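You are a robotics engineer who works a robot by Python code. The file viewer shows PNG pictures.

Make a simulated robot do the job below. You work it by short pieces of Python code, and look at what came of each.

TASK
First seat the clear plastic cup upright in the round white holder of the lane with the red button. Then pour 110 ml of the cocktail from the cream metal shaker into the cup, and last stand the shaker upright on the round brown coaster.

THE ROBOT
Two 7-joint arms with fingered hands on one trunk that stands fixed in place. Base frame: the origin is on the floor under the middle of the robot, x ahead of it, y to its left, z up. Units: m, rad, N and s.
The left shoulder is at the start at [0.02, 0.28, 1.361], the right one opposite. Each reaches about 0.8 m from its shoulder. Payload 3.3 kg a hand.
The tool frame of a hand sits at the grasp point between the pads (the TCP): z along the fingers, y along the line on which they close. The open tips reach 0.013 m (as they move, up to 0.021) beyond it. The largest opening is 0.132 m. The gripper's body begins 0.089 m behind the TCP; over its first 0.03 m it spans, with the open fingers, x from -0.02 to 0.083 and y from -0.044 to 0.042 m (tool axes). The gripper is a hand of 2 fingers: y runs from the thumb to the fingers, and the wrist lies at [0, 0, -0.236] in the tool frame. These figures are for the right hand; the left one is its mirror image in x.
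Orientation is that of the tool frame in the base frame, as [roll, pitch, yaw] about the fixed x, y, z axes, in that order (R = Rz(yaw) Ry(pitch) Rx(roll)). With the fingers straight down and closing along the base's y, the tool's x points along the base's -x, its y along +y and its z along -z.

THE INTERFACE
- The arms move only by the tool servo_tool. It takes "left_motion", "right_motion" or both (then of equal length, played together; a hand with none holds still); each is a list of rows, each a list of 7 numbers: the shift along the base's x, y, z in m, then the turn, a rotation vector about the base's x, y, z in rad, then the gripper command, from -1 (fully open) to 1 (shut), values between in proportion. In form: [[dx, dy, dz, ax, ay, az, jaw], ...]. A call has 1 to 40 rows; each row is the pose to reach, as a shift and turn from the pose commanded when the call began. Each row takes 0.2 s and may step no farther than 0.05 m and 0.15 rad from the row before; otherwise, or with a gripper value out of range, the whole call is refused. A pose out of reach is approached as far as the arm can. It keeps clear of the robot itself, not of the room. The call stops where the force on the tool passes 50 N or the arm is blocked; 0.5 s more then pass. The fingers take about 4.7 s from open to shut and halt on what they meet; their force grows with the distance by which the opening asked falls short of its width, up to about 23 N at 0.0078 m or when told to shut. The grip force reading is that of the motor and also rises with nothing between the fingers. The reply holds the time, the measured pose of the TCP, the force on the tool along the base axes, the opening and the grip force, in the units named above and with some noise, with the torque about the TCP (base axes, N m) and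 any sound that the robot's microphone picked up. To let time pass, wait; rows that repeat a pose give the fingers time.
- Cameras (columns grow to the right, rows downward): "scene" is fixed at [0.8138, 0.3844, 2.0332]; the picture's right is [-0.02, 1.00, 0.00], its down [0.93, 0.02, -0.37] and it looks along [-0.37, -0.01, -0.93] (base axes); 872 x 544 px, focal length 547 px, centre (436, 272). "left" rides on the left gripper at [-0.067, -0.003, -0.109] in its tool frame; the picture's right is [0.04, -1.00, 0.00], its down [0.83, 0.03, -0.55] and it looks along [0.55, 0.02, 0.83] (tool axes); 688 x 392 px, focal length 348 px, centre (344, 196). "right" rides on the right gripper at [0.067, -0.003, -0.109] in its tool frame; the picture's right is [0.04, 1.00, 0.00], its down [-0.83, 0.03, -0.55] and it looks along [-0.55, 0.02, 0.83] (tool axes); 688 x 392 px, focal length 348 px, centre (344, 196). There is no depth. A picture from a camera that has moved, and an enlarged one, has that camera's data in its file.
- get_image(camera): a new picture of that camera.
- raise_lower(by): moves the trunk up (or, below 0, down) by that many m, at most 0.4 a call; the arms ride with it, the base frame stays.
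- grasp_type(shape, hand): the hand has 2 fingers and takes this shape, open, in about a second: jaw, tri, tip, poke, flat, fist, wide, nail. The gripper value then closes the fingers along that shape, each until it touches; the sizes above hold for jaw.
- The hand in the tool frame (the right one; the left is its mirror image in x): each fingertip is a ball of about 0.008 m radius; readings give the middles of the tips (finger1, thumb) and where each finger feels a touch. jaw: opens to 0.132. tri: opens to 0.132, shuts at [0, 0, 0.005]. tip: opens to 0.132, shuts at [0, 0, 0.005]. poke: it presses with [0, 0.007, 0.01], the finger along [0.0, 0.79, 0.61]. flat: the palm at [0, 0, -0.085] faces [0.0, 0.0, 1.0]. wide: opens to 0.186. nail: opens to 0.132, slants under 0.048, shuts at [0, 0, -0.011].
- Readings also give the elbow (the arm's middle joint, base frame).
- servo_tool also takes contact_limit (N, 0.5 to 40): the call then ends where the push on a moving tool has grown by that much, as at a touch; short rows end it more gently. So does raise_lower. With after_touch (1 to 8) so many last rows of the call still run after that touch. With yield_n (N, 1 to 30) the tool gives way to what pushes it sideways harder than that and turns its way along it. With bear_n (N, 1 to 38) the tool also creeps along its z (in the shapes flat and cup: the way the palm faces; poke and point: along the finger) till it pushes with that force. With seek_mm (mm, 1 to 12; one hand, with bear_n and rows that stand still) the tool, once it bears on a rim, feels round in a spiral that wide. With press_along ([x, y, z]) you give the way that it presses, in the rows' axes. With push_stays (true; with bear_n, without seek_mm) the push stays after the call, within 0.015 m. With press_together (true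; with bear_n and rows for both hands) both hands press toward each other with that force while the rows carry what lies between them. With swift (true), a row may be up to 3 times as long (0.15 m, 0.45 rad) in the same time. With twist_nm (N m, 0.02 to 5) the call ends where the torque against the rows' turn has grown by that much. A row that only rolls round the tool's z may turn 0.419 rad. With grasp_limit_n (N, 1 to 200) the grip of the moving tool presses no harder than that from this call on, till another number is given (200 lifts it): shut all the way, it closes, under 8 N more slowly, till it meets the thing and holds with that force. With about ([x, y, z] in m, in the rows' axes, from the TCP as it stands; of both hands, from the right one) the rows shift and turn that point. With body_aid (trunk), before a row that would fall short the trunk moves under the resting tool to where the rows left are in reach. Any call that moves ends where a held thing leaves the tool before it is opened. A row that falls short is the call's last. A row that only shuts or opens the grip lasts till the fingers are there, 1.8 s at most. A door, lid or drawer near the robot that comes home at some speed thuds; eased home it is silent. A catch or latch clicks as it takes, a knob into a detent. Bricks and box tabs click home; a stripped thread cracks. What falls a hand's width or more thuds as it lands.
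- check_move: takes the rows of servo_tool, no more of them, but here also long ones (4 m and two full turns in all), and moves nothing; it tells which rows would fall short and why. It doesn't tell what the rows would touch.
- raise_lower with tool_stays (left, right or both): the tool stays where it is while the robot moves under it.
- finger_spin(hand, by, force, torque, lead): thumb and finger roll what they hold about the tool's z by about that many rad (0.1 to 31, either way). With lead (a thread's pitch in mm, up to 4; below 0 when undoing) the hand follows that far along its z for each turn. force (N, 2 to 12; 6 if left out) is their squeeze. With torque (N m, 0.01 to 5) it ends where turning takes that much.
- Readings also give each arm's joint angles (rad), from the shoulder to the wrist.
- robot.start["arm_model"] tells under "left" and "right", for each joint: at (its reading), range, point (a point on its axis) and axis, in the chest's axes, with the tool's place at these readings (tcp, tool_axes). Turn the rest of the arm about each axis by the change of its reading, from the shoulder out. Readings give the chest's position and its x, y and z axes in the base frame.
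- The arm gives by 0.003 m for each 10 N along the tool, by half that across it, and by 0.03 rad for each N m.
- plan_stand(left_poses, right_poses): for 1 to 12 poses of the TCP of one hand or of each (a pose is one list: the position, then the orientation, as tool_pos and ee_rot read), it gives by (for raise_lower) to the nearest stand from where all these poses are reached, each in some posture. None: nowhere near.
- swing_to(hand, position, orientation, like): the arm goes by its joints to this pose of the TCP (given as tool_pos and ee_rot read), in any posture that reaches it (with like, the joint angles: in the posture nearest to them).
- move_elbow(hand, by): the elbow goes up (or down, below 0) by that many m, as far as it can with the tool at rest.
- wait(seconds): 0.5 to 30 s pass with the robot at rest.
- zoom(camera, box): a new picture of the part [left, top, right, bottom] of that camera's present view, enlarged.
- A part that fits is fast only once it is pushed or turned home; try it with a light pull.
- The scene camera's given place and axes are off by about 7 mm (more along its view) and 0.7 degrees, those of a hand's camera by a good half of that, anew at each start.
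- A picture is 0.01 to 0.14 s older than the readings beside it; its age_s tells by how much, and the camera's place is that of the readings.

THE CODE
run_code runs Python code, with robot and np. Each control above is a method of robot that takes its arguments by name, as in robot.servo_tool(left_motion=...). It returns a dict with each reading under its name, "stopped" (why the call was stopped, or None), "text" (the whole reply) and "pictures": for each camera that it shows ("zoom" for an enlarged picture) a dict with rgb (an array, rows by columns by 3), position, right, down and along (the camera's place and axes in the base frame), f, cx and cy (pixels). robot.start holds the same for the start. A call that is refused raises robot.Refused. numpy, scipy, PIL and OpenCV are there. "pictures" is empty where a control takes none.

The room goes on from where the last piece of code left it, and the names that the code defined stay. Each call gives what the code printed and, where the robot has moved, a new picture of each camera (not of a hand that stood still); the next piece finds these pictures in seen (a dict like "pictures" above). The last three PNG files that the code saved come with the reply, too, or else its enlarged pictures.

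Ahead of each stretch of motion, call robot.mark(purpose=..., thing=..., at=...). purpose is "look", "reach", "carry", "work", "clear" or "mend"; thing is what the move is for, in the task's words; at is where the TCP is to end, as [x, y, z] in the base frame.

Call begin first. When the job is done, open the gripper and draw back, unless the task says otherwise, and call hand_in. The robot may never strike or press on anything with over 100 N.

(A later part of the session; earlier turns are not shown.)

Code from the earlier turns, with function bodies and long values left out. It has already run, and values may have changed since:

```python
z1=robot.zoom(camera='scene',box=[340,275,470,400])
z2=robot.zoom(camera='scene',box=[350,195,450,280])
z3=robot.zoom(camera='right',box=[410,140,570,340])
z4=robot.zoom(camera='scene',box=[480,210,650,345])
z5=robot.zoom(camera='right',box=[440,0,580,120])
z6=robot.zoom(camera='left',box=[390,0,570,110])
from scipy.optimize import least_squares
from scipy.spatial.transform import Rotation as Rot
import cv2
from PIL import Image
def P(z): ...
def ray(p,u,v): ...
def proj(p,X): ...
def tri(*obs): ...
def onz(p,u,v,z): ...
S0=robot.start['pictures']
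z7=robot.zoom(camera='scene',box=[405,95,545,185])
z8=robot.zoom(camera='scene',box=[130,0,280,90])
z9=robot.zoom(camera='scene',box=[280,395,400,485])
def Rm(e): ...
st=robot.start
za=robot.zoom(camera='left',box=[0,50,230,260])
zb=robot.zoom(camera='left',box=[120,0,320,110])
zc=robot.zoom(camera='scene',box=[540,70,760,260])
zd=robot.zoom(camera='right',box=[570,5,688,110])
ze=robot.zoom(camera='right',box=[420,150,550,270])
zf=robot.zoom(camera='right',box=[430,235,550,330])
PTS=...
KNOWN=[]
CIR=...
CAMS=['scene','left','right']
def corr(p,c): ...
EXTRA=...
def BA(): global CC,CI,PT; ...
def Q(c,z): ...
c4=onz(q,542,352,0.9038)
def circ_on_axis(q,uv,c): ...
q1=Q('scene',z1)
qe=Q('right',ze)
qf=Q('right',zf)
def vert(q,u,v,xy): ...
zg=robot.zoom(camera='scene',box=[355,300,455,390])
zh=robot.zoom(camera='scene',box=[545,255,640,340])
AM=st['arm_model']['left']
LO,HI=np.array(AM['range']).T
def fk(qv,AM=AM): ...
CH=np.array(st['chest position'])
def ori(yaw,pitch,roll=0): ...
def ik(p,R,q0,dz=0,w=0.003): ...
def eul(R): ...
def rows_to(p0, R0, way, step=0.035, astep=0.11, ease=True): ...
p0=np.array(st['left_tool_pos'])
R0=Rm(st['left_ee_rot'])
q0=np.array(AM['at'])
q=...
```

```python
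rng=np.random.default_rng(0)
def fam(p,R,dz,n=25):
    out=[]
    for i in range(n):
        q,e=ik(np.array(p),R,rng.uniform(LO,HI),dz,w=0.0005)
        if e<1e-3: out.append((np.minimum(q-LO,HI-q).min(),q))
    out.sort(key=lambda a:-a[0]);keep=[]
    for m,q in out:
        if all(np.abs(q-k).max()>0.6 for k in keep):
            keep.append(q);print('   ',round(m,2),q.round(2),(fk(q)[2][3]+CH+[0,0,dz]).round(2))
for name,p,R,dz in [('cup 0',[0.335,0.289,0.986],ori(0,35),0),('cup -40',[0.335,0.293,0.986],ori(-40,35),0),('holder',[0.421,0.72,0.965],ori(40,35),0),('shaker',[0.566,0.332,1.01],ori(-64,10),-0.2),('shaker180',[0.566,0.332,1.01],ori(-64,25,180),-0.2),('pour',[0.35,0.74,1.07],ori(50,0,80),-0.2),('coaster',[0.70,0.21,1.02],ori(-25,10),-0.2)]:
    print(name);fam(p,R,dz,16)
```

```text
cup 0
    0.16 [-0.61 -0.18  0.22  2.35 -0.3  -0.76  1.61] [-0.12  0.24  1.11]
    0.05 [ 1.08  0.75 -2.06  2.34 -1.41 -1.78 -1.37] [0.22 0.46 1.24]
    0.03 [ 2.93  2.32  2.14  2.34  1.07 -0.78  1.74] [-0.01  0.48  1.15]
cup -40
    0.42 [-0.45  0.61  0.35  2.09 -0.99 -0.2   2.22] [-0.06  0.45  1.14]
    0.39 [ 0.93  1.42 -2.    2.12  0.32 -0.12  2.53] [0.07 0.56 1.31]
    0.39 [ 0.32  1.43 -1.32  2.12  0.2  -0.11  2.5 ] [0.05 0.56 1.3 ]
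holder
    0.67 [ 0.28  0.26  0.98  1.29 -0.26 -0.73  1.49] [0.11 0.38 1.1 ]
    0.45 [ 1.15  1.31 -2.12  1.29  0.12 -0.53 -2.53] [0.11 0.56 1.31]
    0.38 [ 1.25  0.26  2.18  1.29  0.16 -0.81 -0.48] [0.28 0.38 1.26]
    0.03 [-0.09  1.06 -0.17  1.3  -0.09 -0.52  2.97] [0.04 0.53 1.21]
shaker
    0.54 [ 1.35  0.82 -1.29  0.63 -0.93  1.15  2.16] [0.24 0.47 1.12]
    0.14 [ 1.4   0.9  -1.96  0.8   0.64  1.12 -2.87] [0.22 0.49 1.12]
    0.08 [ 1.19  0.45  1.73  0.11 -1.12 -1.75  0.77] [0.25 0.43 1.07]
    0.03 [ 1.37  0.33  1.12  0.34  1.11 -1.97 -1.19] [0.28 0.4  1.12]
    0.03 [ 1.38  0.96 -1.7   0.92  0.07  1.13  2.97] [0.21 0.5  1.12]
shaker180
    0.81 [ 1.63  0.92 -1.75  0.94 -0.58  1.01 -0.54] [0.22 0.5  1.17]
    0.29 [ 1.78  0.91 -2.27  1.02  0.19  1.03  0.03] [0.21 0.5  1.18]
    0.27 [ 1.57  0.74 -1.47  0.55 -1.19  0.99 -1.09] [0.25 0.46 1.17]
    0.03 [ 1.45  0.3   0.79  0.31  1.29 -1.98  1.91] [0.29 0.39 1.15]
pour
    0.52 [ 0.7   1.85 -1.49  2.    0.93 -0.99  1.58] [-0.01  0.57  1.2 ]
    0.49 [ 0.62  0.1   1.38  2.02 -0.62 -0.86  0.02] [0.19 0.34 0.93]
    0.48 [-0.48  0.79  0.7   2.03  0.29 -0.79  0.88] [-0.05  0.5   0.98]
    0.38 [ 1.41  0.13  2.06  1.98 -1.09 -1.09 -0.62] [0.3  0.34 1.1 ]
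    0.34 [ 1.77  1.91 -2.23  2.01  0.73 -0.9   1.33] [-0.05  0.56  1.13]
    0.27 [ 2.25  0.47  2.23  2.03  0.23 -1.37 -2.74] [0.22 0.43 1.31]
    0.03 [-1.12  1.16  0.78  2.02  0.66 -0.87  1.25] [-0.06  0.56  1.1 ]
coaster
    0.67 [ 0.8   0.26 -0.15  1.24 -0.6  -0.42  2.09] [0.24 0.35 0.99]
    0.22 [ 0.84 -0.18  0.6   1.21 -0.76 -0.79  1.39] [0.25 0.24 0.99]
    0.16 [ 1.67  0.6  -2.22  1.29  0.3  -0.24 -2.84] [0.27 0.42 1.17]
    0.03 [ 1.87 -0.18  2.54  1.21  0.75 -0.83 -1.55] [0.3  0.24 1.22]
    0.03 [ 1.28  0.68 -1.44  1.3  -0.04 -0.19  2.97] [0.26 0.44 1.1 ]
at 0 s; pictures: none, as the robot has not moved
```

```python
def sim(rows,p0,R0,q,dz=0,show=False):
    for r in rows:
        q,e=ik(p0+r[:3],Rot.from_rotvec(r[3:6]).as_matrix()@R0,q,dz)
        if show: print((p0+r[:3]).round(3),q.round(2),round(e,4),(fk(q)[2][3]+CH+[0,0,dz]).round(2))
    return q
for yaw,pit in ((-20,36),(-35,36),(-50,36)):
    Rg=ori(yaw,pit,180);pg=np.array([0.3403,0.2887,0.980])-Rg[:,2]*0.008
    pre=pg-Rg[:,2]*0.06+[0,0,0.015]
    Rmid=ori(-85,72,180)
    rows=rows_to(p0,R0,[([0.30,0.37,1.14],Rmid,-1),(pre,Rg,-1),(pg,Rg,-1)],astep=0.14)
    q=sim(rows,p0,R0,q0,show=yaw==-35)
    print(yaw,pit,len(rows),q.round(2))
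    print(robot.check_move(left_motion=rows)['text'])
    rows=rows_to(p0,R0,[(pre,Rg,-1),(pg,Rg,-1)],astep=0.14)
    print('direct',len(rows),robot.check_move(left_motion=rows)['text'])
```

```text
-20 36 26 [-0.61  0.82 -0.09  2.29 -0.15 -0.54 -0.87]
left hand would fall short: row 21, 22, 23 (row 21: joint 1, 4 at its end (1 is at the shoulder); short by 0.012 m and 0.122 rad; another posture of the arm reaches the last pose; with body_aid the robot looks for a place from which the rows are in reach)
left fingertips at the last pose, as now bent (base frame): [[0.311, 0.218, 0.984], [0.362, 0.358, 0.984]]
direct 25 left hand would fall short: row 21, 22 (row 21: joint 1, 4 at its end (1 is at the shoulder); short by 0.006 m and 0.07 rad; another posture of the arm reaches the last pose; with body_aid the robot looks for a place from which the rows are in reach)
left fingertips at the last pose, as now bent (base frame): [[0.311, 0.218, 0.984], [0.362, 0.358, 0.984]]
[0.326 0.437 1.26 ] [-0.28  2.44  0.32  1.81 -1.23  0.79 -2.44] 0.0 [0.11 0.46 1.57]
[0.324 0.433 1.254] [-0.3   2.43  0.33  1.82 -1.23  0.79 -2.34] 0.0 [0.11 0.46 1.57]
[0.322 0.428 1.244] [-0.32  2.4   0.36  1.83 -1.23  0.78 -2.19] 0.0 [0.11 0.47 1.56]
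[0.32  0.422 1.233] [-0.34  2.36  0.38  1.85 -1.23  0.77 -2.04] 0.0 [0.12 0.48 1.56]
[0.318 0.416 1.223] [-0.37  2.33  0.4   1.86 -1.22  0.75 -1.89] 0.0 [0.12 0.48 1.55]
[0.316 0.411 1.213] [-0.39  2.29  0.42  1.88 -1.22  0.74 -1.74] 0.0 [0.12 0.49 1.54]
[0.313 0.405 1.203] [-0.4   2.25  0.43  1.91 -1.21  0.71 -1.58] 0.0 [0.12 0.5  1.53]
[0.311 0.399 1.193] [-0.42  2.2   0.45  1.93 -1.19  0.69 -1.43] 0.0 [0.12 0.51 1.52]
[0.309 0.394 1.183] [-0.43  2.16  0.46  1.96 -1.18  0.66 -1.28] 0.0 [0.12 0.52 1.51]
[0.307 0.388 1.173] [-0.44  2.11  0.47  1.99 -1.16  0.63 -1.12] 0.0 [0.11 0.52 1.5 ]
[0.305 0.383 1.163] [-0.45  2.06  0.48  2.03 -1.15  0.59 -0.97] 0.0 [0.11 0.53 1.49]
[0.303 0.377 1.152] [-0.46  2.02  0.48  2.06 -1.13  0.55 -0.82] 0.0 [0.1  0.54 1.47]
[0.3   0.371 1.142] [-0.47  1.97  0.48  2.1  -1.11  0.5  -0.67] 0.0 [0.1  0.54 1.46]
[0.3   0.365 1.129] [-0.44  1.85  0.47  2.15 -1.11  0.42 -0.59] 0.0 [0.08 0.56 1.43]
[0.299 0.359 1.116] [-0.4   1.67  0.46  2.2  -1.14  0.32 -0.53] 0.0 [0.06 0.57 1.39]
[0.298 0.352 1.102] [-0.41  1.47  0.52  2.25 -1.22  0.22 -0.5 ] 0.0 [0.04 0.57 1.34]
[0.298 0.346 1.089] [-0.47  1.29  0.6   2.29 -1.25  0.12 -0.49] 0.0 [0.01 0.56 1.29]
[0.297 0.339 1.075] [-0.53  1.12  0.65  2.33 -1.23  0.03 -0.49] 0.0 [-0.02  0.55  1.26]
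[0.296 0.333 1.062] [-0.59  0.96  0.67  2.35 -1.18 -0.05 -0.53] 0.0 [-0.05  0.53  1.22]
[0.296 0.326 1.048] [-0.64  0.8   0.66  2.36 -1.11 -0.12 -0.6 ] 0.0 [-0.08  0.5   1.2 ]
[0.296 0.32  1.034] [-0.67  0.63  0.62  2.35 -1.03 -0.17 -0.7 ] 0.0 [-0.1   0.47  1.17]
[0.315 0.306 1.009] [-0.56  0.59  0.48  2.26 -1.   -0.25 -0.8 ] 0.0 [-0.08  0.45  1.15]
[0.329 0.297 0.993] [-0.5   0.56  0.4   2.19 -0.98 -0.29 -0.87] 0.0 [-0.07  0.44  1.14]
[0.335 0.292 0.985] [-0.47  0.54  0.36  2.15 -0.97 -0.31 -0.9 ] 0.0 [-0.07  0.44  1.13]
-35 36 24 [-0.47  0.54  0.36  2.15 -0.97 -0.31 -0.9 ]
every row is in reach
left fingertips at the last pose, as now bent (base frame): [[0.294, 0.228, 0.984], [0.38, 0.35, 0.984]]
direct 23 every row is in reach
left fingertips at the last pose, as now bent (base frame): [[0.294, 0.228, 0.984], [0.38, 0.35, 0.984]]
-50 36 23 [-0.37  0.83  0.19  1.98 -0.93 -0.02 -0.93]
every row is in reach
left fingertips at the last pose, as now bent (base frame): [[0.281, 0.241, 0.984], [0.395, 0.337, 0.984]]
direct 21 every row is in reach
left fingertips at the last pose, as now bent (base frame): [[0.281, 0.241, 0.984], [0.395, 0.337, 0.984]]
at 0 s; pictures: scene
```

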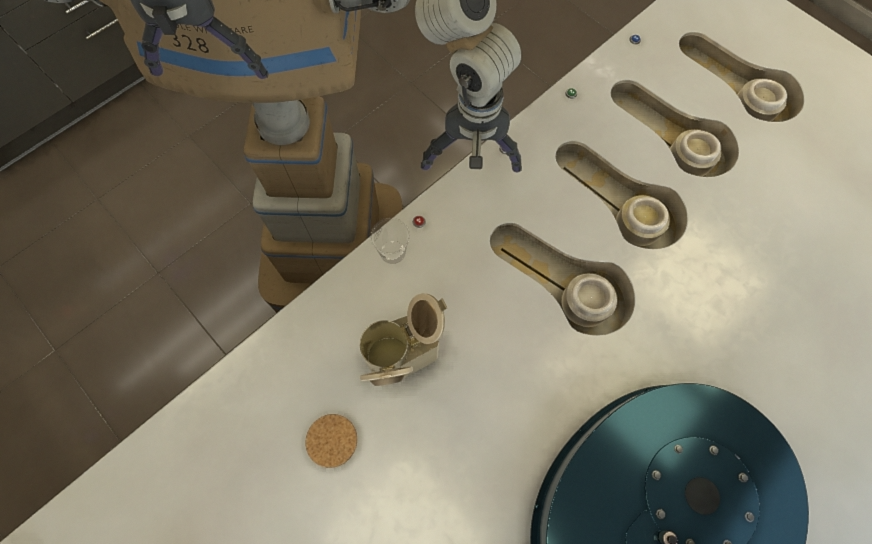

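```python
Rg=ori(-45,36,180);pg=np.array([0.3403,0.2887,0.980])-Rg[:,2]*0.008
pre=pg-Rg[:,2]*0.07+[0,0,0.015]
rows=rows_to(p0,R0,[(pre,Rg,-1)],astep=0.14)
print(robot.check_move(left_motion=rows)['text'])
CP,CR=p0.copy(),R0.copy()
def run(rows,quiet=False,**k):
    global CP,CR,last
    last=robot.servo_tool(left_motion=rows,**k)
    if last['stopped'] is None:
        r=rows[-1];dR=Rot.from_rotvec(r[3:6]).as_matrix()
        ab=np.array(k.get('about',[0,0,0]))
        CP=CP+ab+np.array(r[:3])-dR@ab;CR=dR@CR
    else:
        CP=np.array(last['left_tool_pos']);CR=Rm(last['left_ee_rot'])
    if not quiet: print('\n'.join(l for l in last['text'].split('\n') if not l.startswith('right_')));print('cmd',CP,'stopped',last['stopped'])
    return last
robot.mark(purpose='reach',thing='clear plastic cup',at=[float(v) for v in pg])
r1=run(rows)
```

```text
every row is in reach
left fingertips at the last pose, as now bent (base frame): [[0.245, 0.277, 1.04], [0.35, 0.382, 1.04]]
t: 4.5
left_tool_pos: [0.2937, 0.3326, 1.0409]
left_ee_rot: [3.135, -0.941, -0.785]
left_contact_force: [0.7, 0.1, 0.0]
left_torque: [-0.02, 0.0, 0.0]
left_width: 0.1321
left_grasp_force: 0.0
left_shape: jaw
left_fingertips: [[0.0005, 0.0741, 0.0051], [-0.0002, -0.0751, 0.0051]]
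left_joint angles: [-0.661, 0.796, 0.658, 2.231, -1.075, 0.051, -0.754]
left_elbow: [-0.0804, 0.4968, 1.199]
left joints allow a turn about the tool's z of: [2.269, -3.665]
trunk travel left (down, up): [-0.642, 0.119]
chest position: [0.0032, 0.0026, 1.3612]
chest axes: [[1.0, 0.0, -0.0038], [0.0, 1.0, -0.0025], [0.0038, 0.0025, 1.0]]
cmd [0.2957 0.3333 1.0408] stopped None
at 5 s; pictures: scene, left
```

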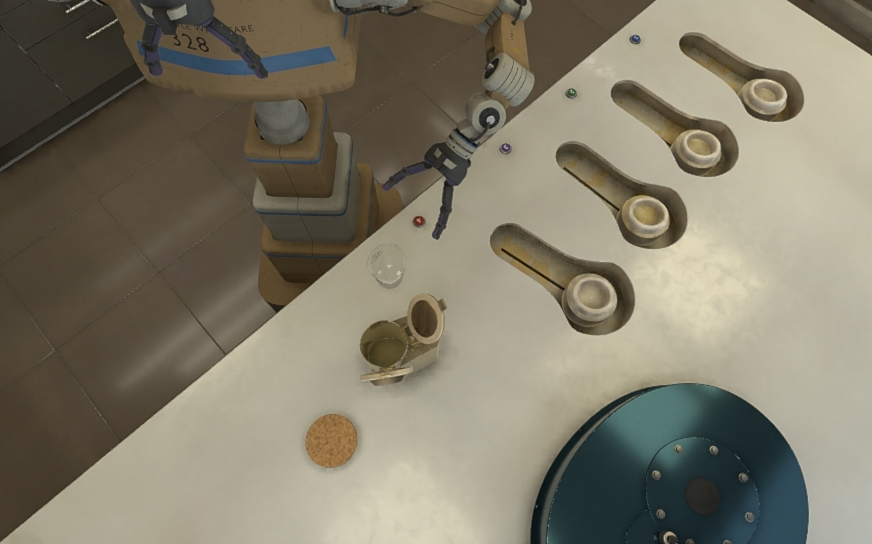

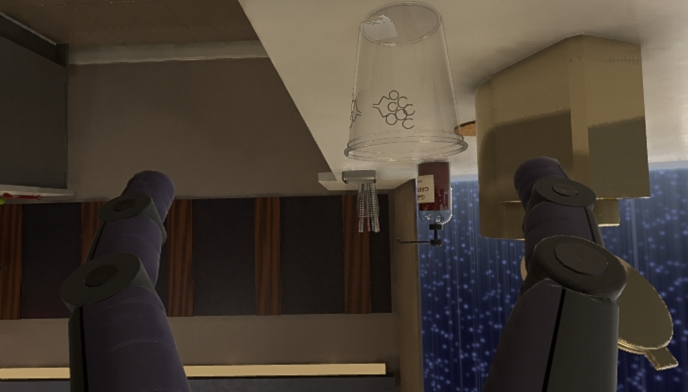

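```python
for r in rows[10:]:
    R=Rot.from_rotvec(r[3:6]).as_matrix()@R0;p=p0+r[:3]
    print([( (p+R@np.array(f)).round(3), round(np.linalg.norm((p+R@np.array(f))[:2]-[0.3403,0.2887]),3)) for f in st['left_fingertips']])
y1=robot.zoom(camera='scene',box=[340,215,460,300])
y2=robot.zoom(camera='left',box=[300,0,520,175])
y3=robot.zoom(camera='left',box=[440,20,688,392])
```

```text
[(array([0.242, 0.395, 1.113]), np.float64(0.145)), (array([0.379, 0.36 , 1.159]), np.float64(0.081))]
[(array([0.238, 0.379, 1.102]), np.float64(0.136)), (array([0.38 , 0.363, 1.146]), np.float64(0.085))]
[(array([0.236, 0.363, 1.091]), np.float64(0.128)), (array([0.379, 0.367, 1.132]), np.float64(0.088))]
[(array([0.235, 0.348, 1.081]), np.float64(0.121)), (array([0.378, 0.371, 1.117]), np.float64(0.091))]
[(array([0.235, 0.332, 1.072]), np.float64(0.114)), (array([0.375, 0.375, 1.102]), np.float64(0.093))]
[(array([0.236, 0.318, 1.063]), np.float64(0.108)), (array([0.371, 0.378, 1.087]), np.float64(0.094))]
[(array([0.239, 0.304, 1.054]), np.float64(0.103)), (array([0.365, 0.381, 1.071]), np.float64(0.095))]
[(array([0.242, 0.29 , 1.046]), np.float64(0.098)), (array([0.359, 0.383, 1.054]), np.float64(0.096))]
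[(array([0.245, 0.282, 1.041]), np.float64(0.096)), (array([0.354, 0.383, 1.043]), np.float64(0.096))]
[(array([0.246, 0.278, 1.038]), np.float64(0.095)), (array([0.352, 0.384, 1.038]), np.float64(0.096))]
at 5 s; pictures: 035_zoom.png, 036_zoom.png, 037_zoom.png
```

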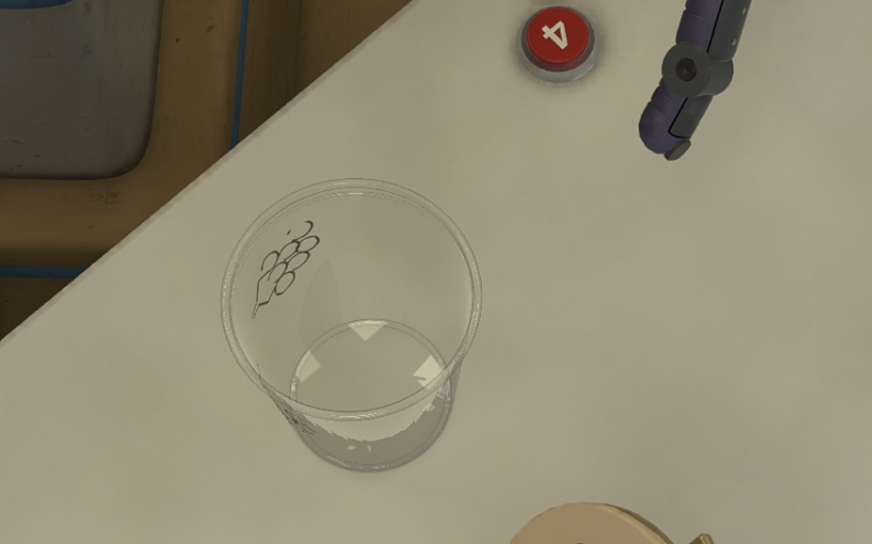

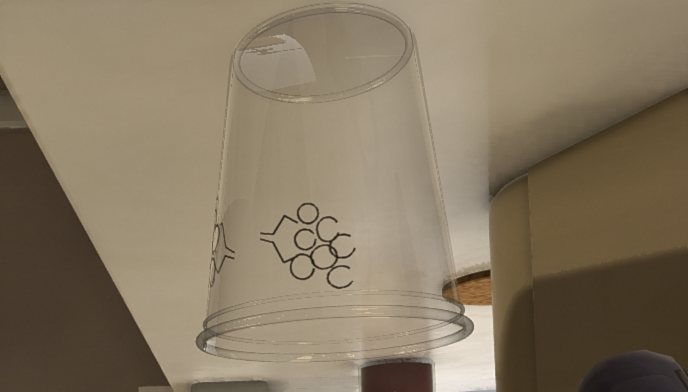

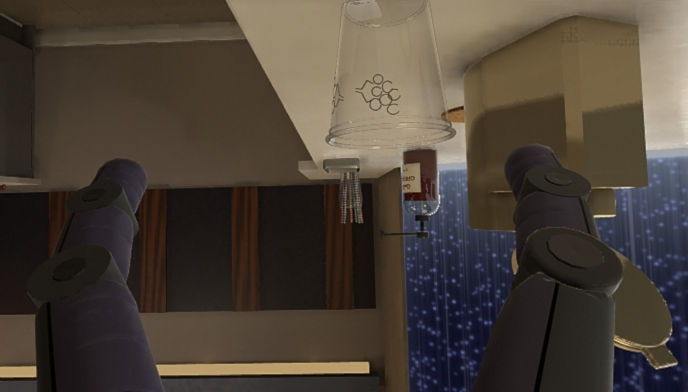

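```python
CIR['rim2']=([0.395,0.28,1.012,0.041],[('scene',P(y1),[(220,302),(483,296),(352,177),(352,421)]),('left',P(y2),[(195,342),(474,326)])])
CIR['bot2']=([0.395,0.28,0.925,0.028],[('scene',P(y1),[(289,398),(454,394),(372,318),(372,472)]),('left',P(y2),[(234,62),(414,42),(335,3),(315,103)])])
EXTRA.append(lambda pt,ci:list((ci['rim2'][:2]-ci['bot2'][:2])/0.0005)+list((ci['rim2'][2:]-ci['cuprim'][2:])/0.0003)+list((ci['bot2'][2:]-ci['cupbot'][2:])/0.0003))
R=Rm(r1['left_ee_rot']);t=np.array(r1['left_tool_pos'])
print(proj(Q('scene',y1),t+R@np.array(r1['left_fingertips'][1])))
BA()
y4=robot.zoom(camera='scene',box=[370,150,480,245])
y5=robot.zoom(camera='left',box=[460,20,688,150])
y6=robot.zoom(camera='left',box=[460,180,688,392])
for f in r1['left_fingertips']: print(proj(Q('scene',y4),t+R@np.array(f)))
```

```text
[665.2325 132.9318]
cost 18.840508345737504 58 max 1.3103896466677951
scene [ 0.0013 -0.001  -0.0016 -0.006   0.0071 -0.0057] [0.003  0.0032 0.0025 0.0034 0.0027 0.0025]
left [ 0.0005  0.0006 -0.0043  0.0012 -0.0002 -0.0019] [0.0013 0.0016 0.0011 0.0033 0.0033 0.0027]
right [-0.0002 -0.0019 -0.0019  0.0044 -0.0035 -0.0005] [0.0017 0.002  0.0022 0.0029 0.0029 0.0032]
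btn [0.2635 0.3431 0.9296] [0.0012 0.0007 0.0023]
green [-0.1033  0.7095  0.9296] [0.0025 0.0021 0.0024]
slotA [0.2931 0.5376 0.8585] [0.0021 0.0012 0.0053]
slotB [0.2996 0.5336 0.8598] [0.002  0.0011 0.0051]
dot3 [0.2255 0.8656 0.9035] [0.0023 0.0023 0.004 ]
dot2 [0.0366 1.0156 0.9035] [0.0031 0.0031 0.004 ]
stain [0.335  0.6045 0.8581] [0.0015 0.0011 0.0031]
cuprim [0.3405 0.2883 1.0119 0.0413] [0.001  0.0006 0.0015 0.0002]
cupbot [0.3404 0.2883 0.9249 0.0279] [0.001  0.0007 0.0018 0.0002]
shrim [0.5838 0.296  1.0812 0.043 ] [0.0013 0.0009 0.0018 0.0003]
coaster [0.7415 0.191  0.9287 0.0497] [0.0019 0.0014 0.0023 0.0003]
rim2 [0.3981 0.2846 1.0119 0.0414] [0.0011 0.0006 0.0015 0.0002]
bot2 [0.3982 0.2849 0.9249 0.0278] [0.0011 0.0007 0.0018 0.0002]
[216.0832 216.6986]
[498.9097 490.7376]
at 5 s; pictures: 038_zoom.png, 039_zoom.png, 040_zoom.png
```

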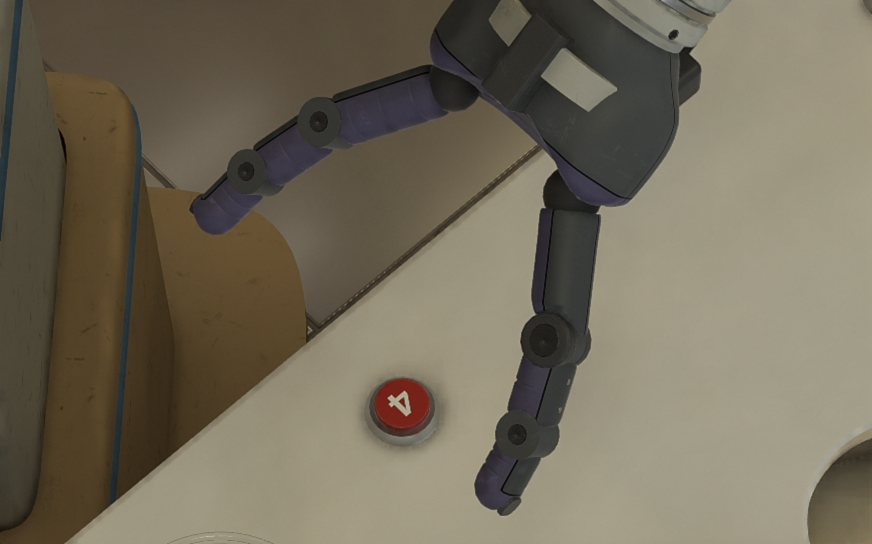

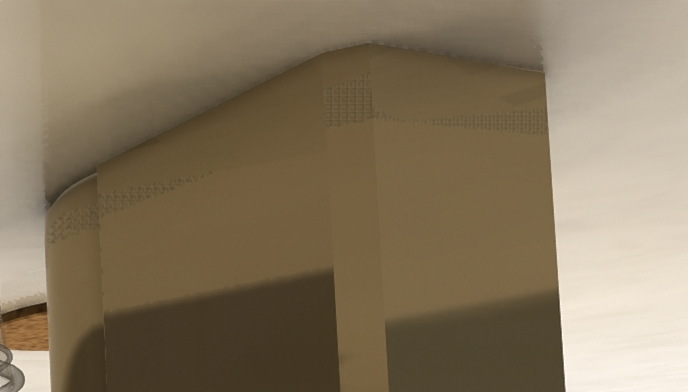

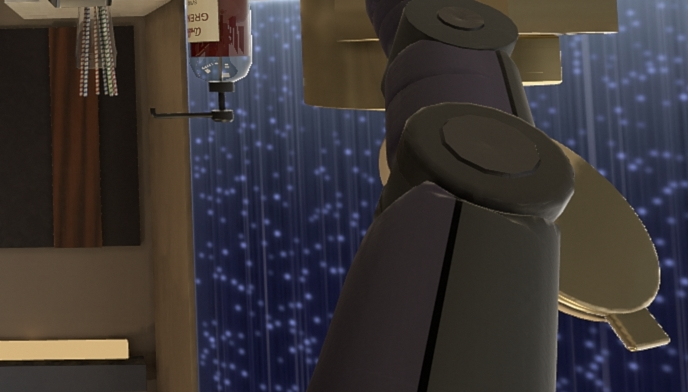

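```python
def totool(q,u,v,xoff,r):
    R=Rm(r['left_ee_rot']);t=np.array(r['left_tool_pos']);o,d=ray(q,u,v);o=R.T@(o-t);d=R.T@d
    return o+d*(xoff-o[0])/d[0]
q=Q('scene',y4)
for n,uv,xo in (('base',(455,89),0),('base',(566,193),0),('pip',(318,121),.012),('pip',(542,340),.012),('dip',(246,172),.010),('dip',(517,434),.010)): print(n,totool(q,*uv,xo,r1))
q=Q('left',y5)
for uv in ((97,168),(320,54),(368,43),(545,72)): print(onz(q,*uv,0.925))
Rg=ori(-28,36,180);pg=np.array([0.3982,0.2847,0.980])-Rg[:,2]*0.008
rows=rows_to(CP,CR,[(pg-Rg[:,2]*0.045,Rg,-1,0.025),(pg,Rg,-1,0.02)])
print(len(rows),robot.check_move(left_motion=rows)['text'])
robot.mark(purpose='reach',thing='clear plastic cup',at=[float(v) for v in pg])
r2=run(rows)
```

```text
base [ 0.      0.0291 -0.0892]
base [ 0.     -0.0271 -0.089 ]
pip [ 0.012   0.0584 -0.0503]
pip [ 0.012  -0.0574 -0.0486]
dip [ 0.01    0.0703 -0.0178]
dip [ 0.01   -0.0708 -0.0175]
[0.5388 0.2876 0.925 ]
[0.5083 0.3575 0.925 ]
[0.5112 0.3671 0.925 ]
[0.5667 0.3946 0.925 ]
8 every row is in reach
left fingertips at the last pose, as now bent (base frame): [[0.36, 0.219, 0.984], [0.43, 0.35, 0.984]]
t: 7.2
left_tool_pos: [0.3908, 0.2849, 0.9868]
left_ee_rot: [-3.138, -0.936, -0.487]
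left_contact_force: [0.5, -0.5, 0.2]
left_torque: [0.0, 0.0, 0.01]
left_width: 0.1321
left_grasp_force: 0.0
left_shape: jaw
left_fingertips: [[0.0005, 0.0741, 0.0051], [-0.0002, -0.0751, 0.0051]]
left_joint angles: [-0.284, 0.539, 0.185, 2.112, -0.852, -0.51, -0.824]
left_elbow: [-0.0209, 0.4313, 1.1164]
left joints allow a turn about the tool's z of: [2.269, -3.84]
trunk travel left (down, up): [-0.642, 0.119]
chest position: [0.0021, 0.0034, 1.3611]
chest axes: [[1.0, 0.0, -0.0041], [0.0, 1.0, -0.0021], [0.0041, 0.0021, 1.0]]
cmd [0.3925 0.2877 0.9847] stopped None
at 7 s; pictures: scene, left
```

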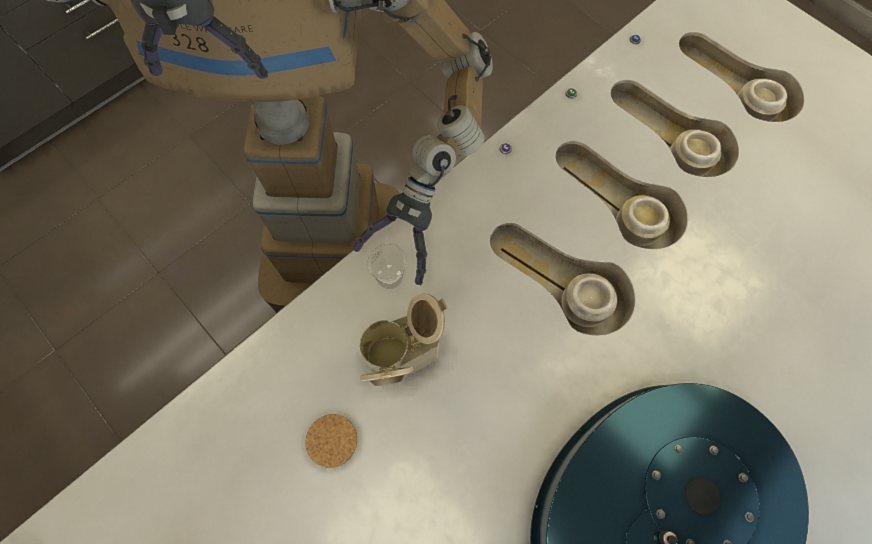

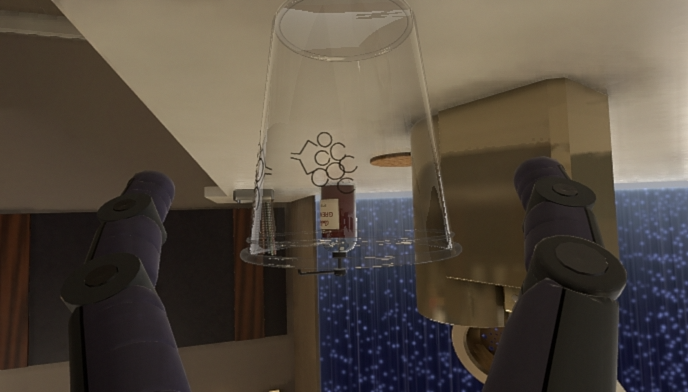

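```python
w1=robot.zoom(camera='left',box=[230,0,470,280])
LP2=seen['left']
d=[0.001,0.0018,-0.0005,0,0,0,1]
r3=run([d,d,d],grasp_limit_n=5)
w2=robot.zoom(camera='scene',box=[340,185,460,295])
```

```text
t: 8.3
left_tool_pos: [0.3923, 0.2878, 0.987]
left_ee_rot: [-3.138, -0.936, -0.487]
left_contact_force: [-0.7, -0.1, -0.2]
left_mean force: [-0.07, 0.03, -0.33]
left_torque: [0.0, 0.0, 0.04]
left_width: 0.1114
left_grasp_force: 0.1
left_shape: jaw
left_fingertips: [[-0.0002, 0.0612, 0.0055], [0.0009, -0.0626, 0.0045]]
left_joint angles: [-0.283, 0.543, 0.187, 2.103, -0.853, -0.503, -0.826]
left_elbow: [-0.0227, 0.4352, 1.1184]
left joints allow a turn about the tool's z of: [2.269, -4.014]
trunk travel left (down, up): [-0.642, 0.119]
chest position: [0.0022, 0.0034, 1.3611]
chest axes: [[1.0, 0.0, -0.0041], [0.0, 1.0, -0.0021], [0.0041, 0.0021, 1.0]]
cmd [0.3935 0.2895 0.9842] stopped None
at 8 s; pictures: scene, left, 044_zoom.png, 046_zoom.png
```

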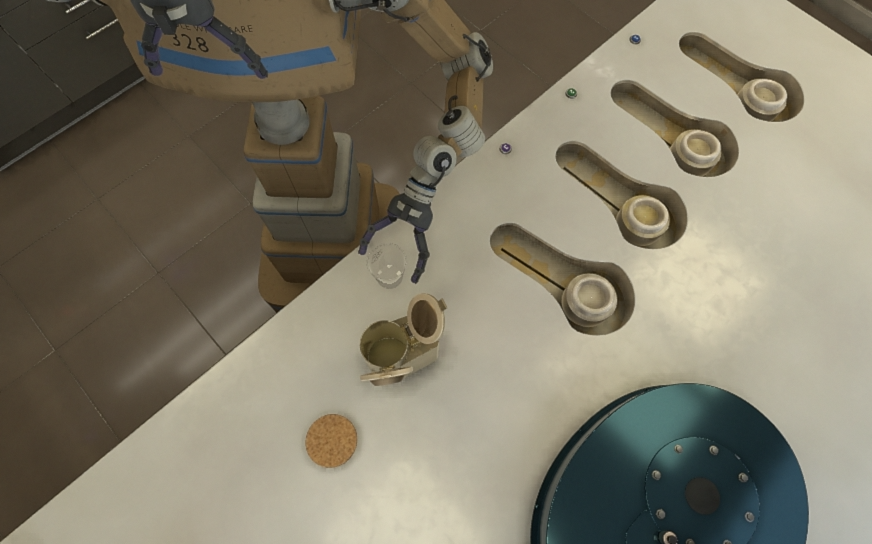

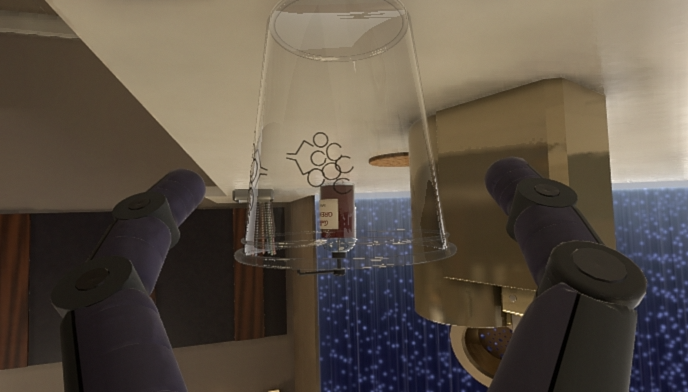

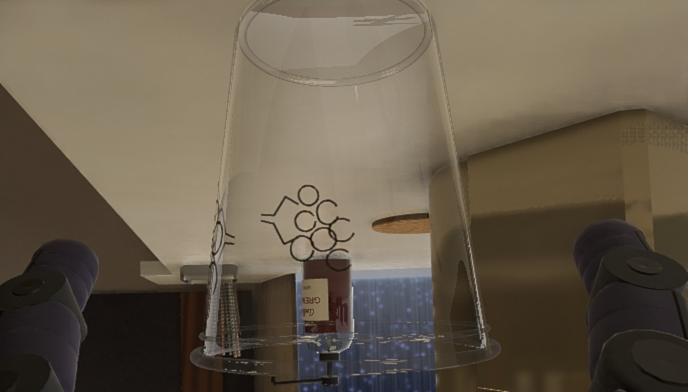

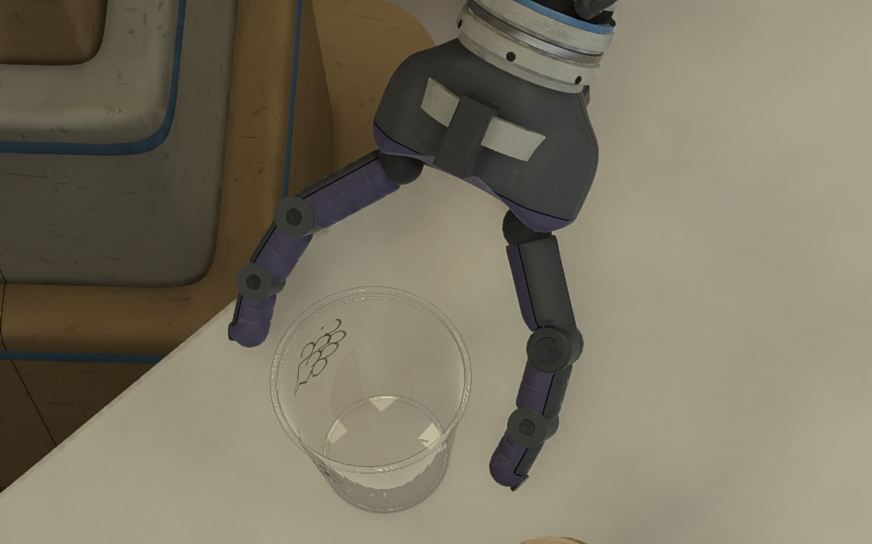

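```python
d=[0.0032,-0.0022,0,0,0,0,1]
r3=run([d]*12,grasp_limit_n=5)
w2=robot.zoom(camera='scene',box=[340,185,460,295])
```

```text
t: 13.7
left_tool_pos: [0.3955, 0.2848, 0.987]
left_ee_rot: [-3.14, -0.936, -0.487]
left_contact_force: [0.2, 0.4, 0.0]
left_mean force: [0.1, -0.12, 0.28]
left_torque: [0.0, -0.02, -0.01]
left_width: 0.0569
left_grasp_force: 5.3
left_shape: jaw
left_fingertips: [[0.0001, 0.0246, 0.005], [0.0006, -0.0555, 0.0039]]
left_touch: [[0.0008, 0.0189, 0.0054], [0.0005, -0.0499, 0.0004]]
left_joint angles: [-0.269, 0.539, 0.176, 2.101, -0.853, -0.511, -0.822]
left_elbow: [-0.0184, 0.4322, 1.1172]
left joints allow a turn about the tool's z of: [2.269, -4.014]
trunk travel left (down, up): [-0.642, 0.119]
chest position: [0.0022, 0.0034, 1.3611]
chest axes: [[1.0, 0.0, -0.0041], [0.0, 1.0, -0.0021], [0.0041, 0.0021, 1.0]]
cmd [0.3967 0.2873 0.9842] stopped None
at 14 s; pictures: scene, left, 049_zoom.png
```

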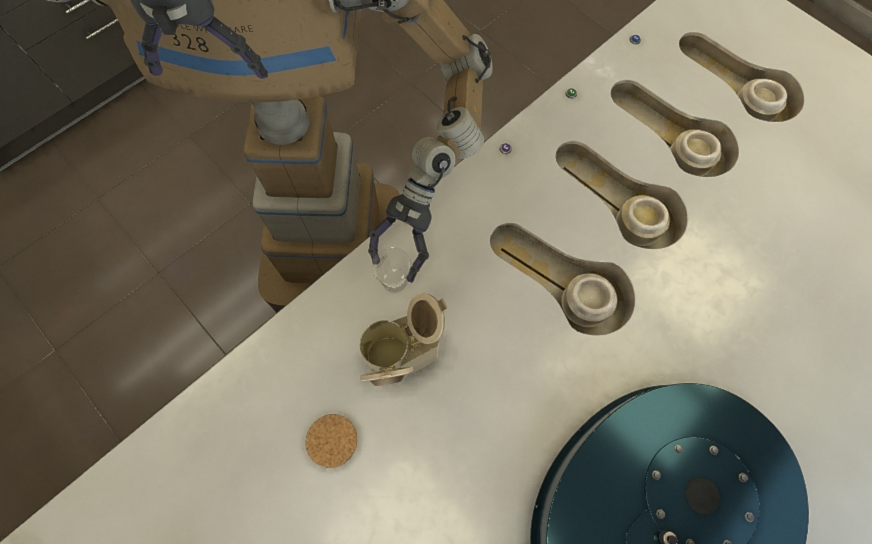

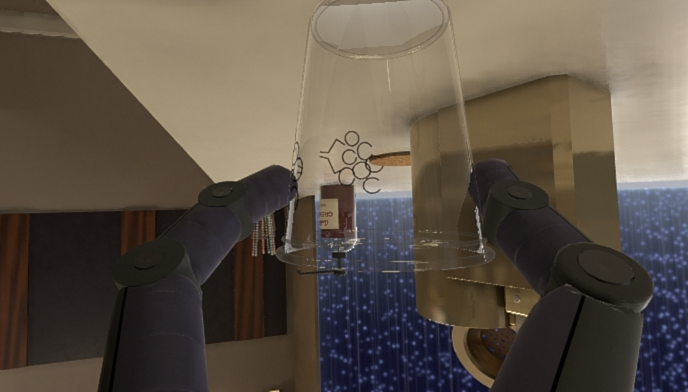

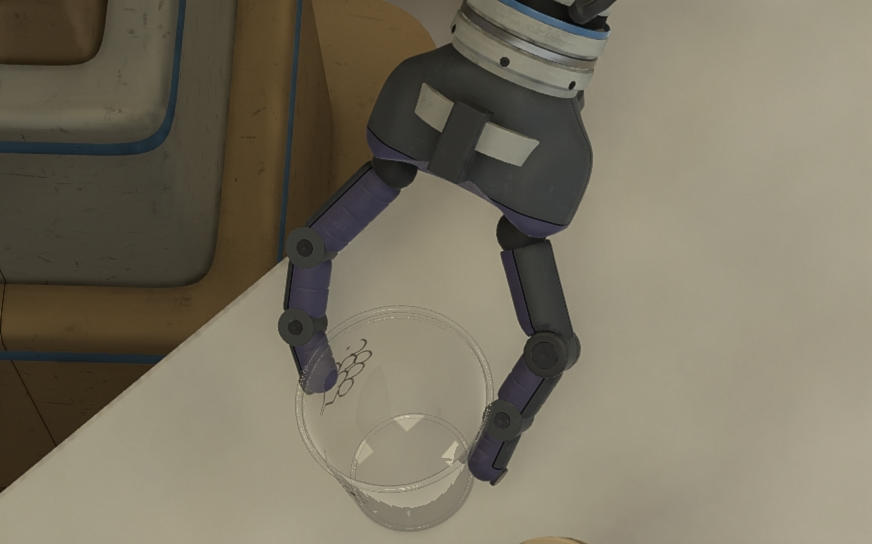

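```python
def cen(q,uv,z,r=None):
    X=np.array([onz(q,u,v,z)[:2] for u,v in uv])
    s=least_squares(lambda x:np.linalg.norm(X-x[:2],axis=1)-(x[2] if r is None else r),list(X.mean(0))+[0.04]);return s.x
q=Q('scene',w2)
a=cen(q,[(295,402),(496,396),(396,305),(396,492)],1.012);b=cen(q,[(348,475),(475,470),(411,413),(411,531)],0.925)
print(a,b)
R=Rm(r3['left_ee_rot']);t=np.array(r3['left_tool_pos'])
cb_tool=R.T@(np.array([b[0],b[1],0.925])-t);up_tool=R.T@[0,0,1];print(cb_tool,up_tool)
H=onz(Q('scene',zh),427.5,272,0.9035);print('holder',H)
Rh=Rot.from_euler('z',73,degrees=True).as_matrix()@CR
ph=H-Rh@cb_tool;print(ph)
Rmid=Rot.from_euler('z',4,degrees=True).as_matrix()@CR
rows=rows_to(CP,CR,[(CP+[-0.004,0.004,0.04],CR,1,0.025),(CP+[-0.012,0.035,0.07],Rmid,1,0.03),(ph+[-0.004,-0.03,0.075],Rh,1),(ph+[0,0,0.045],Rh,1,0.02)])
print(len(rows),robot.check_move(left_motion=rows+[list(ph-CP)+rows[-1][3:]])['text'])
```

```text
[0.4063 0.2952 0.041 ] [0.4064 0.2964 0.0276]
[-0.0474 -0.0153  0.0402] [ 0.8052 -0.0009 -0.593 ]
holder [0.4263 0.7249 0.9035]
[0.4338 0.7108 0.9655]
19 every row is in reach
left fingertips at the last pose, as now bent (base frame): [[0.454, 0.695, 0.964], [0.395, 0.751, 0.965]]
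at 14 s; pictures: scene
```

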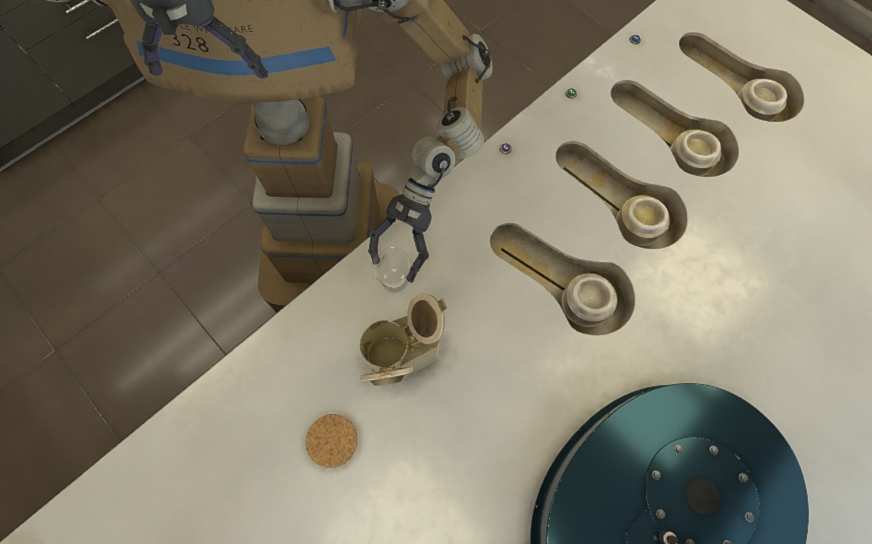

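```python
robot.mark(purpose='carry',thing='clear plastic cup',at=[float(v) for v in ph])
r4=run(rows)
w3=robot.zoom(camera='scene',box=[535,235,655,335])
```

```text
t: 18.0
left_tool_pos: [0.433, 0.7075, 1.0126]
left_ee_rot: [3.139, -0.939, 0.783]
left_contact_force: [-0.1, -0.1, 0.0]
left_torque: [-0.01, 0.01, 0.0]
left_width: 0.0568
left_grasp_force: 5.1
left_shape: jaw
left_fingertips: [[0.0001, 0.0246, 0.005], [0.0006, -0.0555, 0.0039]]
left_touch: [[0.0012, 0.0184, 0.0054], [0.0013, -0.0494, 0.0003]]
left_joint angles: [-0.035, 0.764, 0.323, 1.485, -0.26, -0.848, -0.579]
left_elbow: [0.0414, 0.4886, 1.1568]
left joints allow a turn about the tool's z of: [3.316, -6.283]
trunk travel left (down, up): [-0.642, 0.119]
chest position: [0.0032, 0.0035, 1.3601]
chest axes: [[1.0, 0.0, -0.0045], [0.0, 1.0, -0.0028], [0.0045, 0.0028, 1.0]]
cmd [0.4338 0.7108 1.0105] stopped None
at 18 s; pictures: scene, left, 054_zoom.png
```

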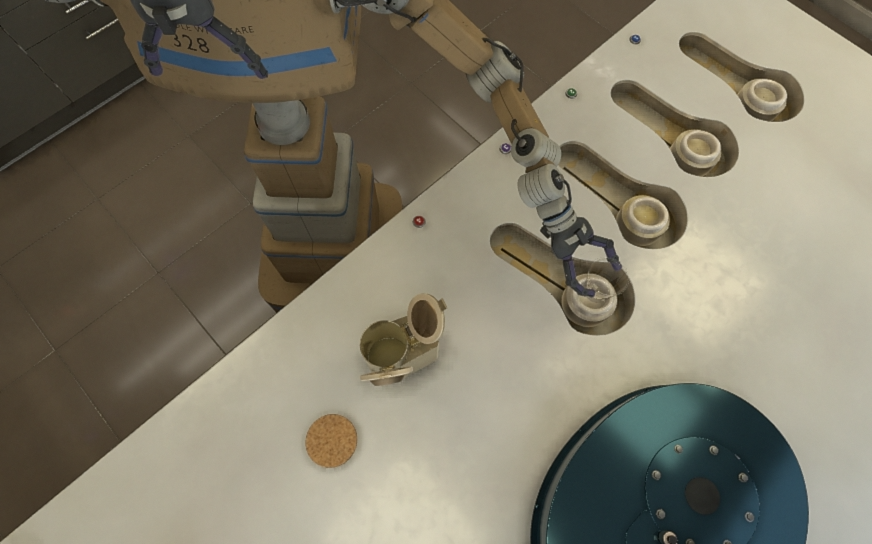

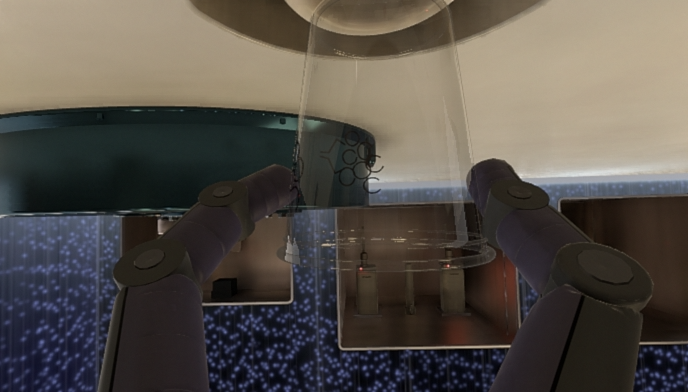

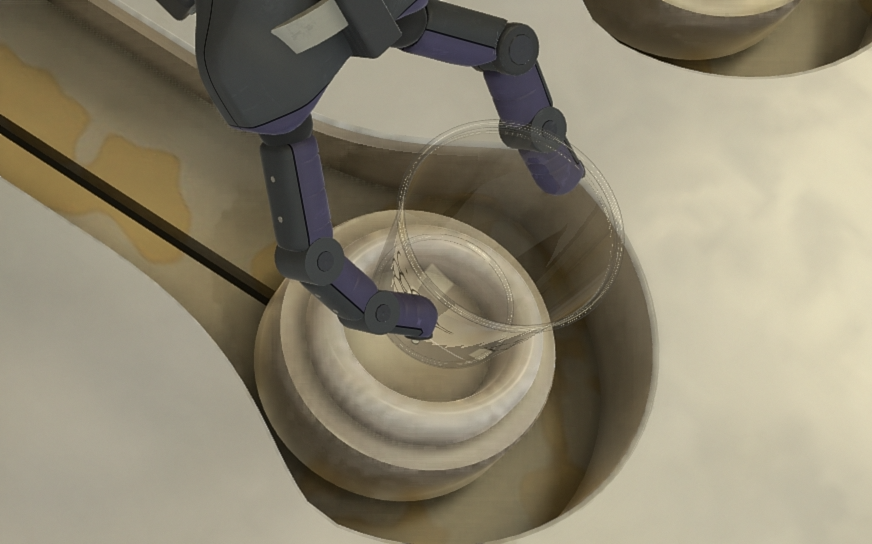

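```python
R=Rm(r4['left_ee_rot']);t=np.array(r4['left_tool_pos']);cb=t+R@cb_tool;print('cup bottom by kinematics',cb)
q=Q('scene',w3)
print('rim',cen(q,[(397,215),(625,235),(500,119),(522,333)],cb[2]+0.087))
print('bot',cen(q,[(514,305),(440,235),(452,367)],cb[2],0.0278))
print('shelf',cen(q,[(280,330),(555,350),(405,210),(428,471)],0.905))
def circle(c,r,n=120,ax=np.eye(3)):
    a=np.linspace(0,2*np.pi,n);return np.array(c)+r*(np.outer(np.cos(a),ax[:,0])+np.outer(np.sin(a),ax[:,1]))
def draw(q,curves,name):
    im=np.ascontiguousarray(q['rgb']).copy()
    for X,col in curves:
        for u,v in proj(q,X):
            if 0<=u<im.shape[1]-1 and 0<=v<im.shape[0]-1: cv2.circle(im,(int(round(u)),int(round(v))),1,col,-1)
    Image.fromarray(im).save(name)
w4=robot.zoom(camera='left',box=[180,0,560,110])
cv=[(circle([H[0],H[1],0.917],0.046),(255,0,0)),(circle([H[0],H[1],0.905],0.0552),(0,255,0)),(circle(cb,0.0278),(0,0,255))]
draw(Q('left',w4),cv,'a.png');draw(q,cv,'b.png')
```

```text
cup bottom by kinematics [0.4254 0.7214 0.9506]
rim [0.4273 0.7226 0.041 ]
bot [0.4259 0.7224 0.04  ]
shelf [0.426  0.7254 0.0551]
at 18 s; pictures: a.png, b.png
```

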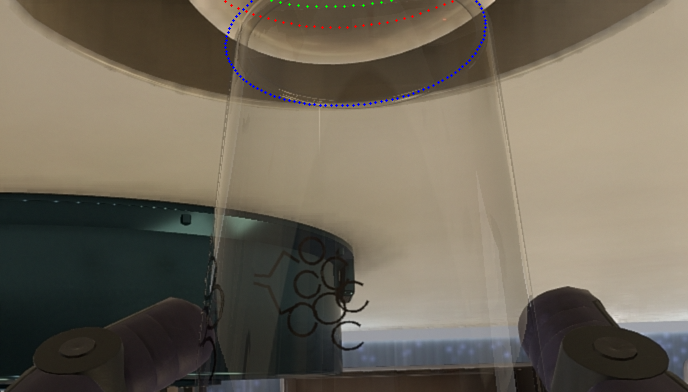

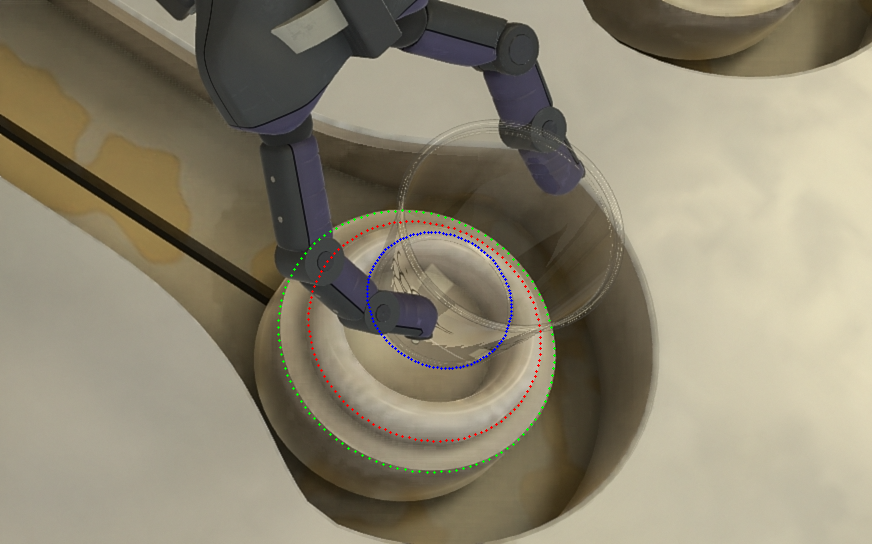

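```python
rows=[[0.0004,0.003,-0.008,0,0,0,1]]+[[0.0004,0.003,-float(z),0,0,0,1] for z in (0.014,0.019,0.024,0.029,0.034,0.038,0.041,0.043,0.045,0.047,0.049,0.051)]
r5=run(rows,contact_limit=2.5)
w3=robot.zoom(camera='scene',box=[535,235,655,335])
R=Rm(r5['left_ee_rot']);t=np.array(r5['left_tool_pos']);cb=t+R@cb_tool;print('cup bottom by kinematics',cb)
```

```text
t: 21.2
left_tool_pos: [0.4319, 0.7127, 0.9661]
left_ee_rot: [3.139, -0.939, 0.782]
left_contact_force: [-0.2, 0.5, 1.8]
left_torque: [-0.01, -0.04, 0.0]
left_width: 0.0568
left_grasp_force: 5.1
left_shape: jaw
left_fingertips: [[0.0001, 0.0246, 0.005], [0.0006, -0.0555, 0.0039]]
left_touch: [[0.0011, 0.0197, 0.0052], [0.0013, -0.05, 0.0007]]
left_joint angles: [-0.01, 0.742, 0.208, 1.33, -0.122, -0.709, -0.634]
left_elbow: [0.0451, 0.4813, 1.1483]
left joints allow a turn about the tool's z of: [3.316, -6.283]
trunk travel left (down, up): [-0.642, 0.119]
chest position: [0.003, 0.0032, 1.3601]
chest axes: [[1.0, 0.0, -0.0044], [0.0, 1.0, -0.0026], [0.0044, 0.0026, 1.0]]
stopped in row 13 (left hand): the force on the tool changed by as much as was asked; the commanded pose now lies on the row's line, as far along as the tool got
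cmd [0.4319 0.7127 0.9661] stopped stopped in row 13 (left hand): the force on the tool changed by as much as was asked; the commanded pose now lies on the row's line, as far along as the tool got
cup bottom by kinematics [0.4243 0.7266 0.9041]
at 21 s; pictures: scene, left, 058_zoom.png
```

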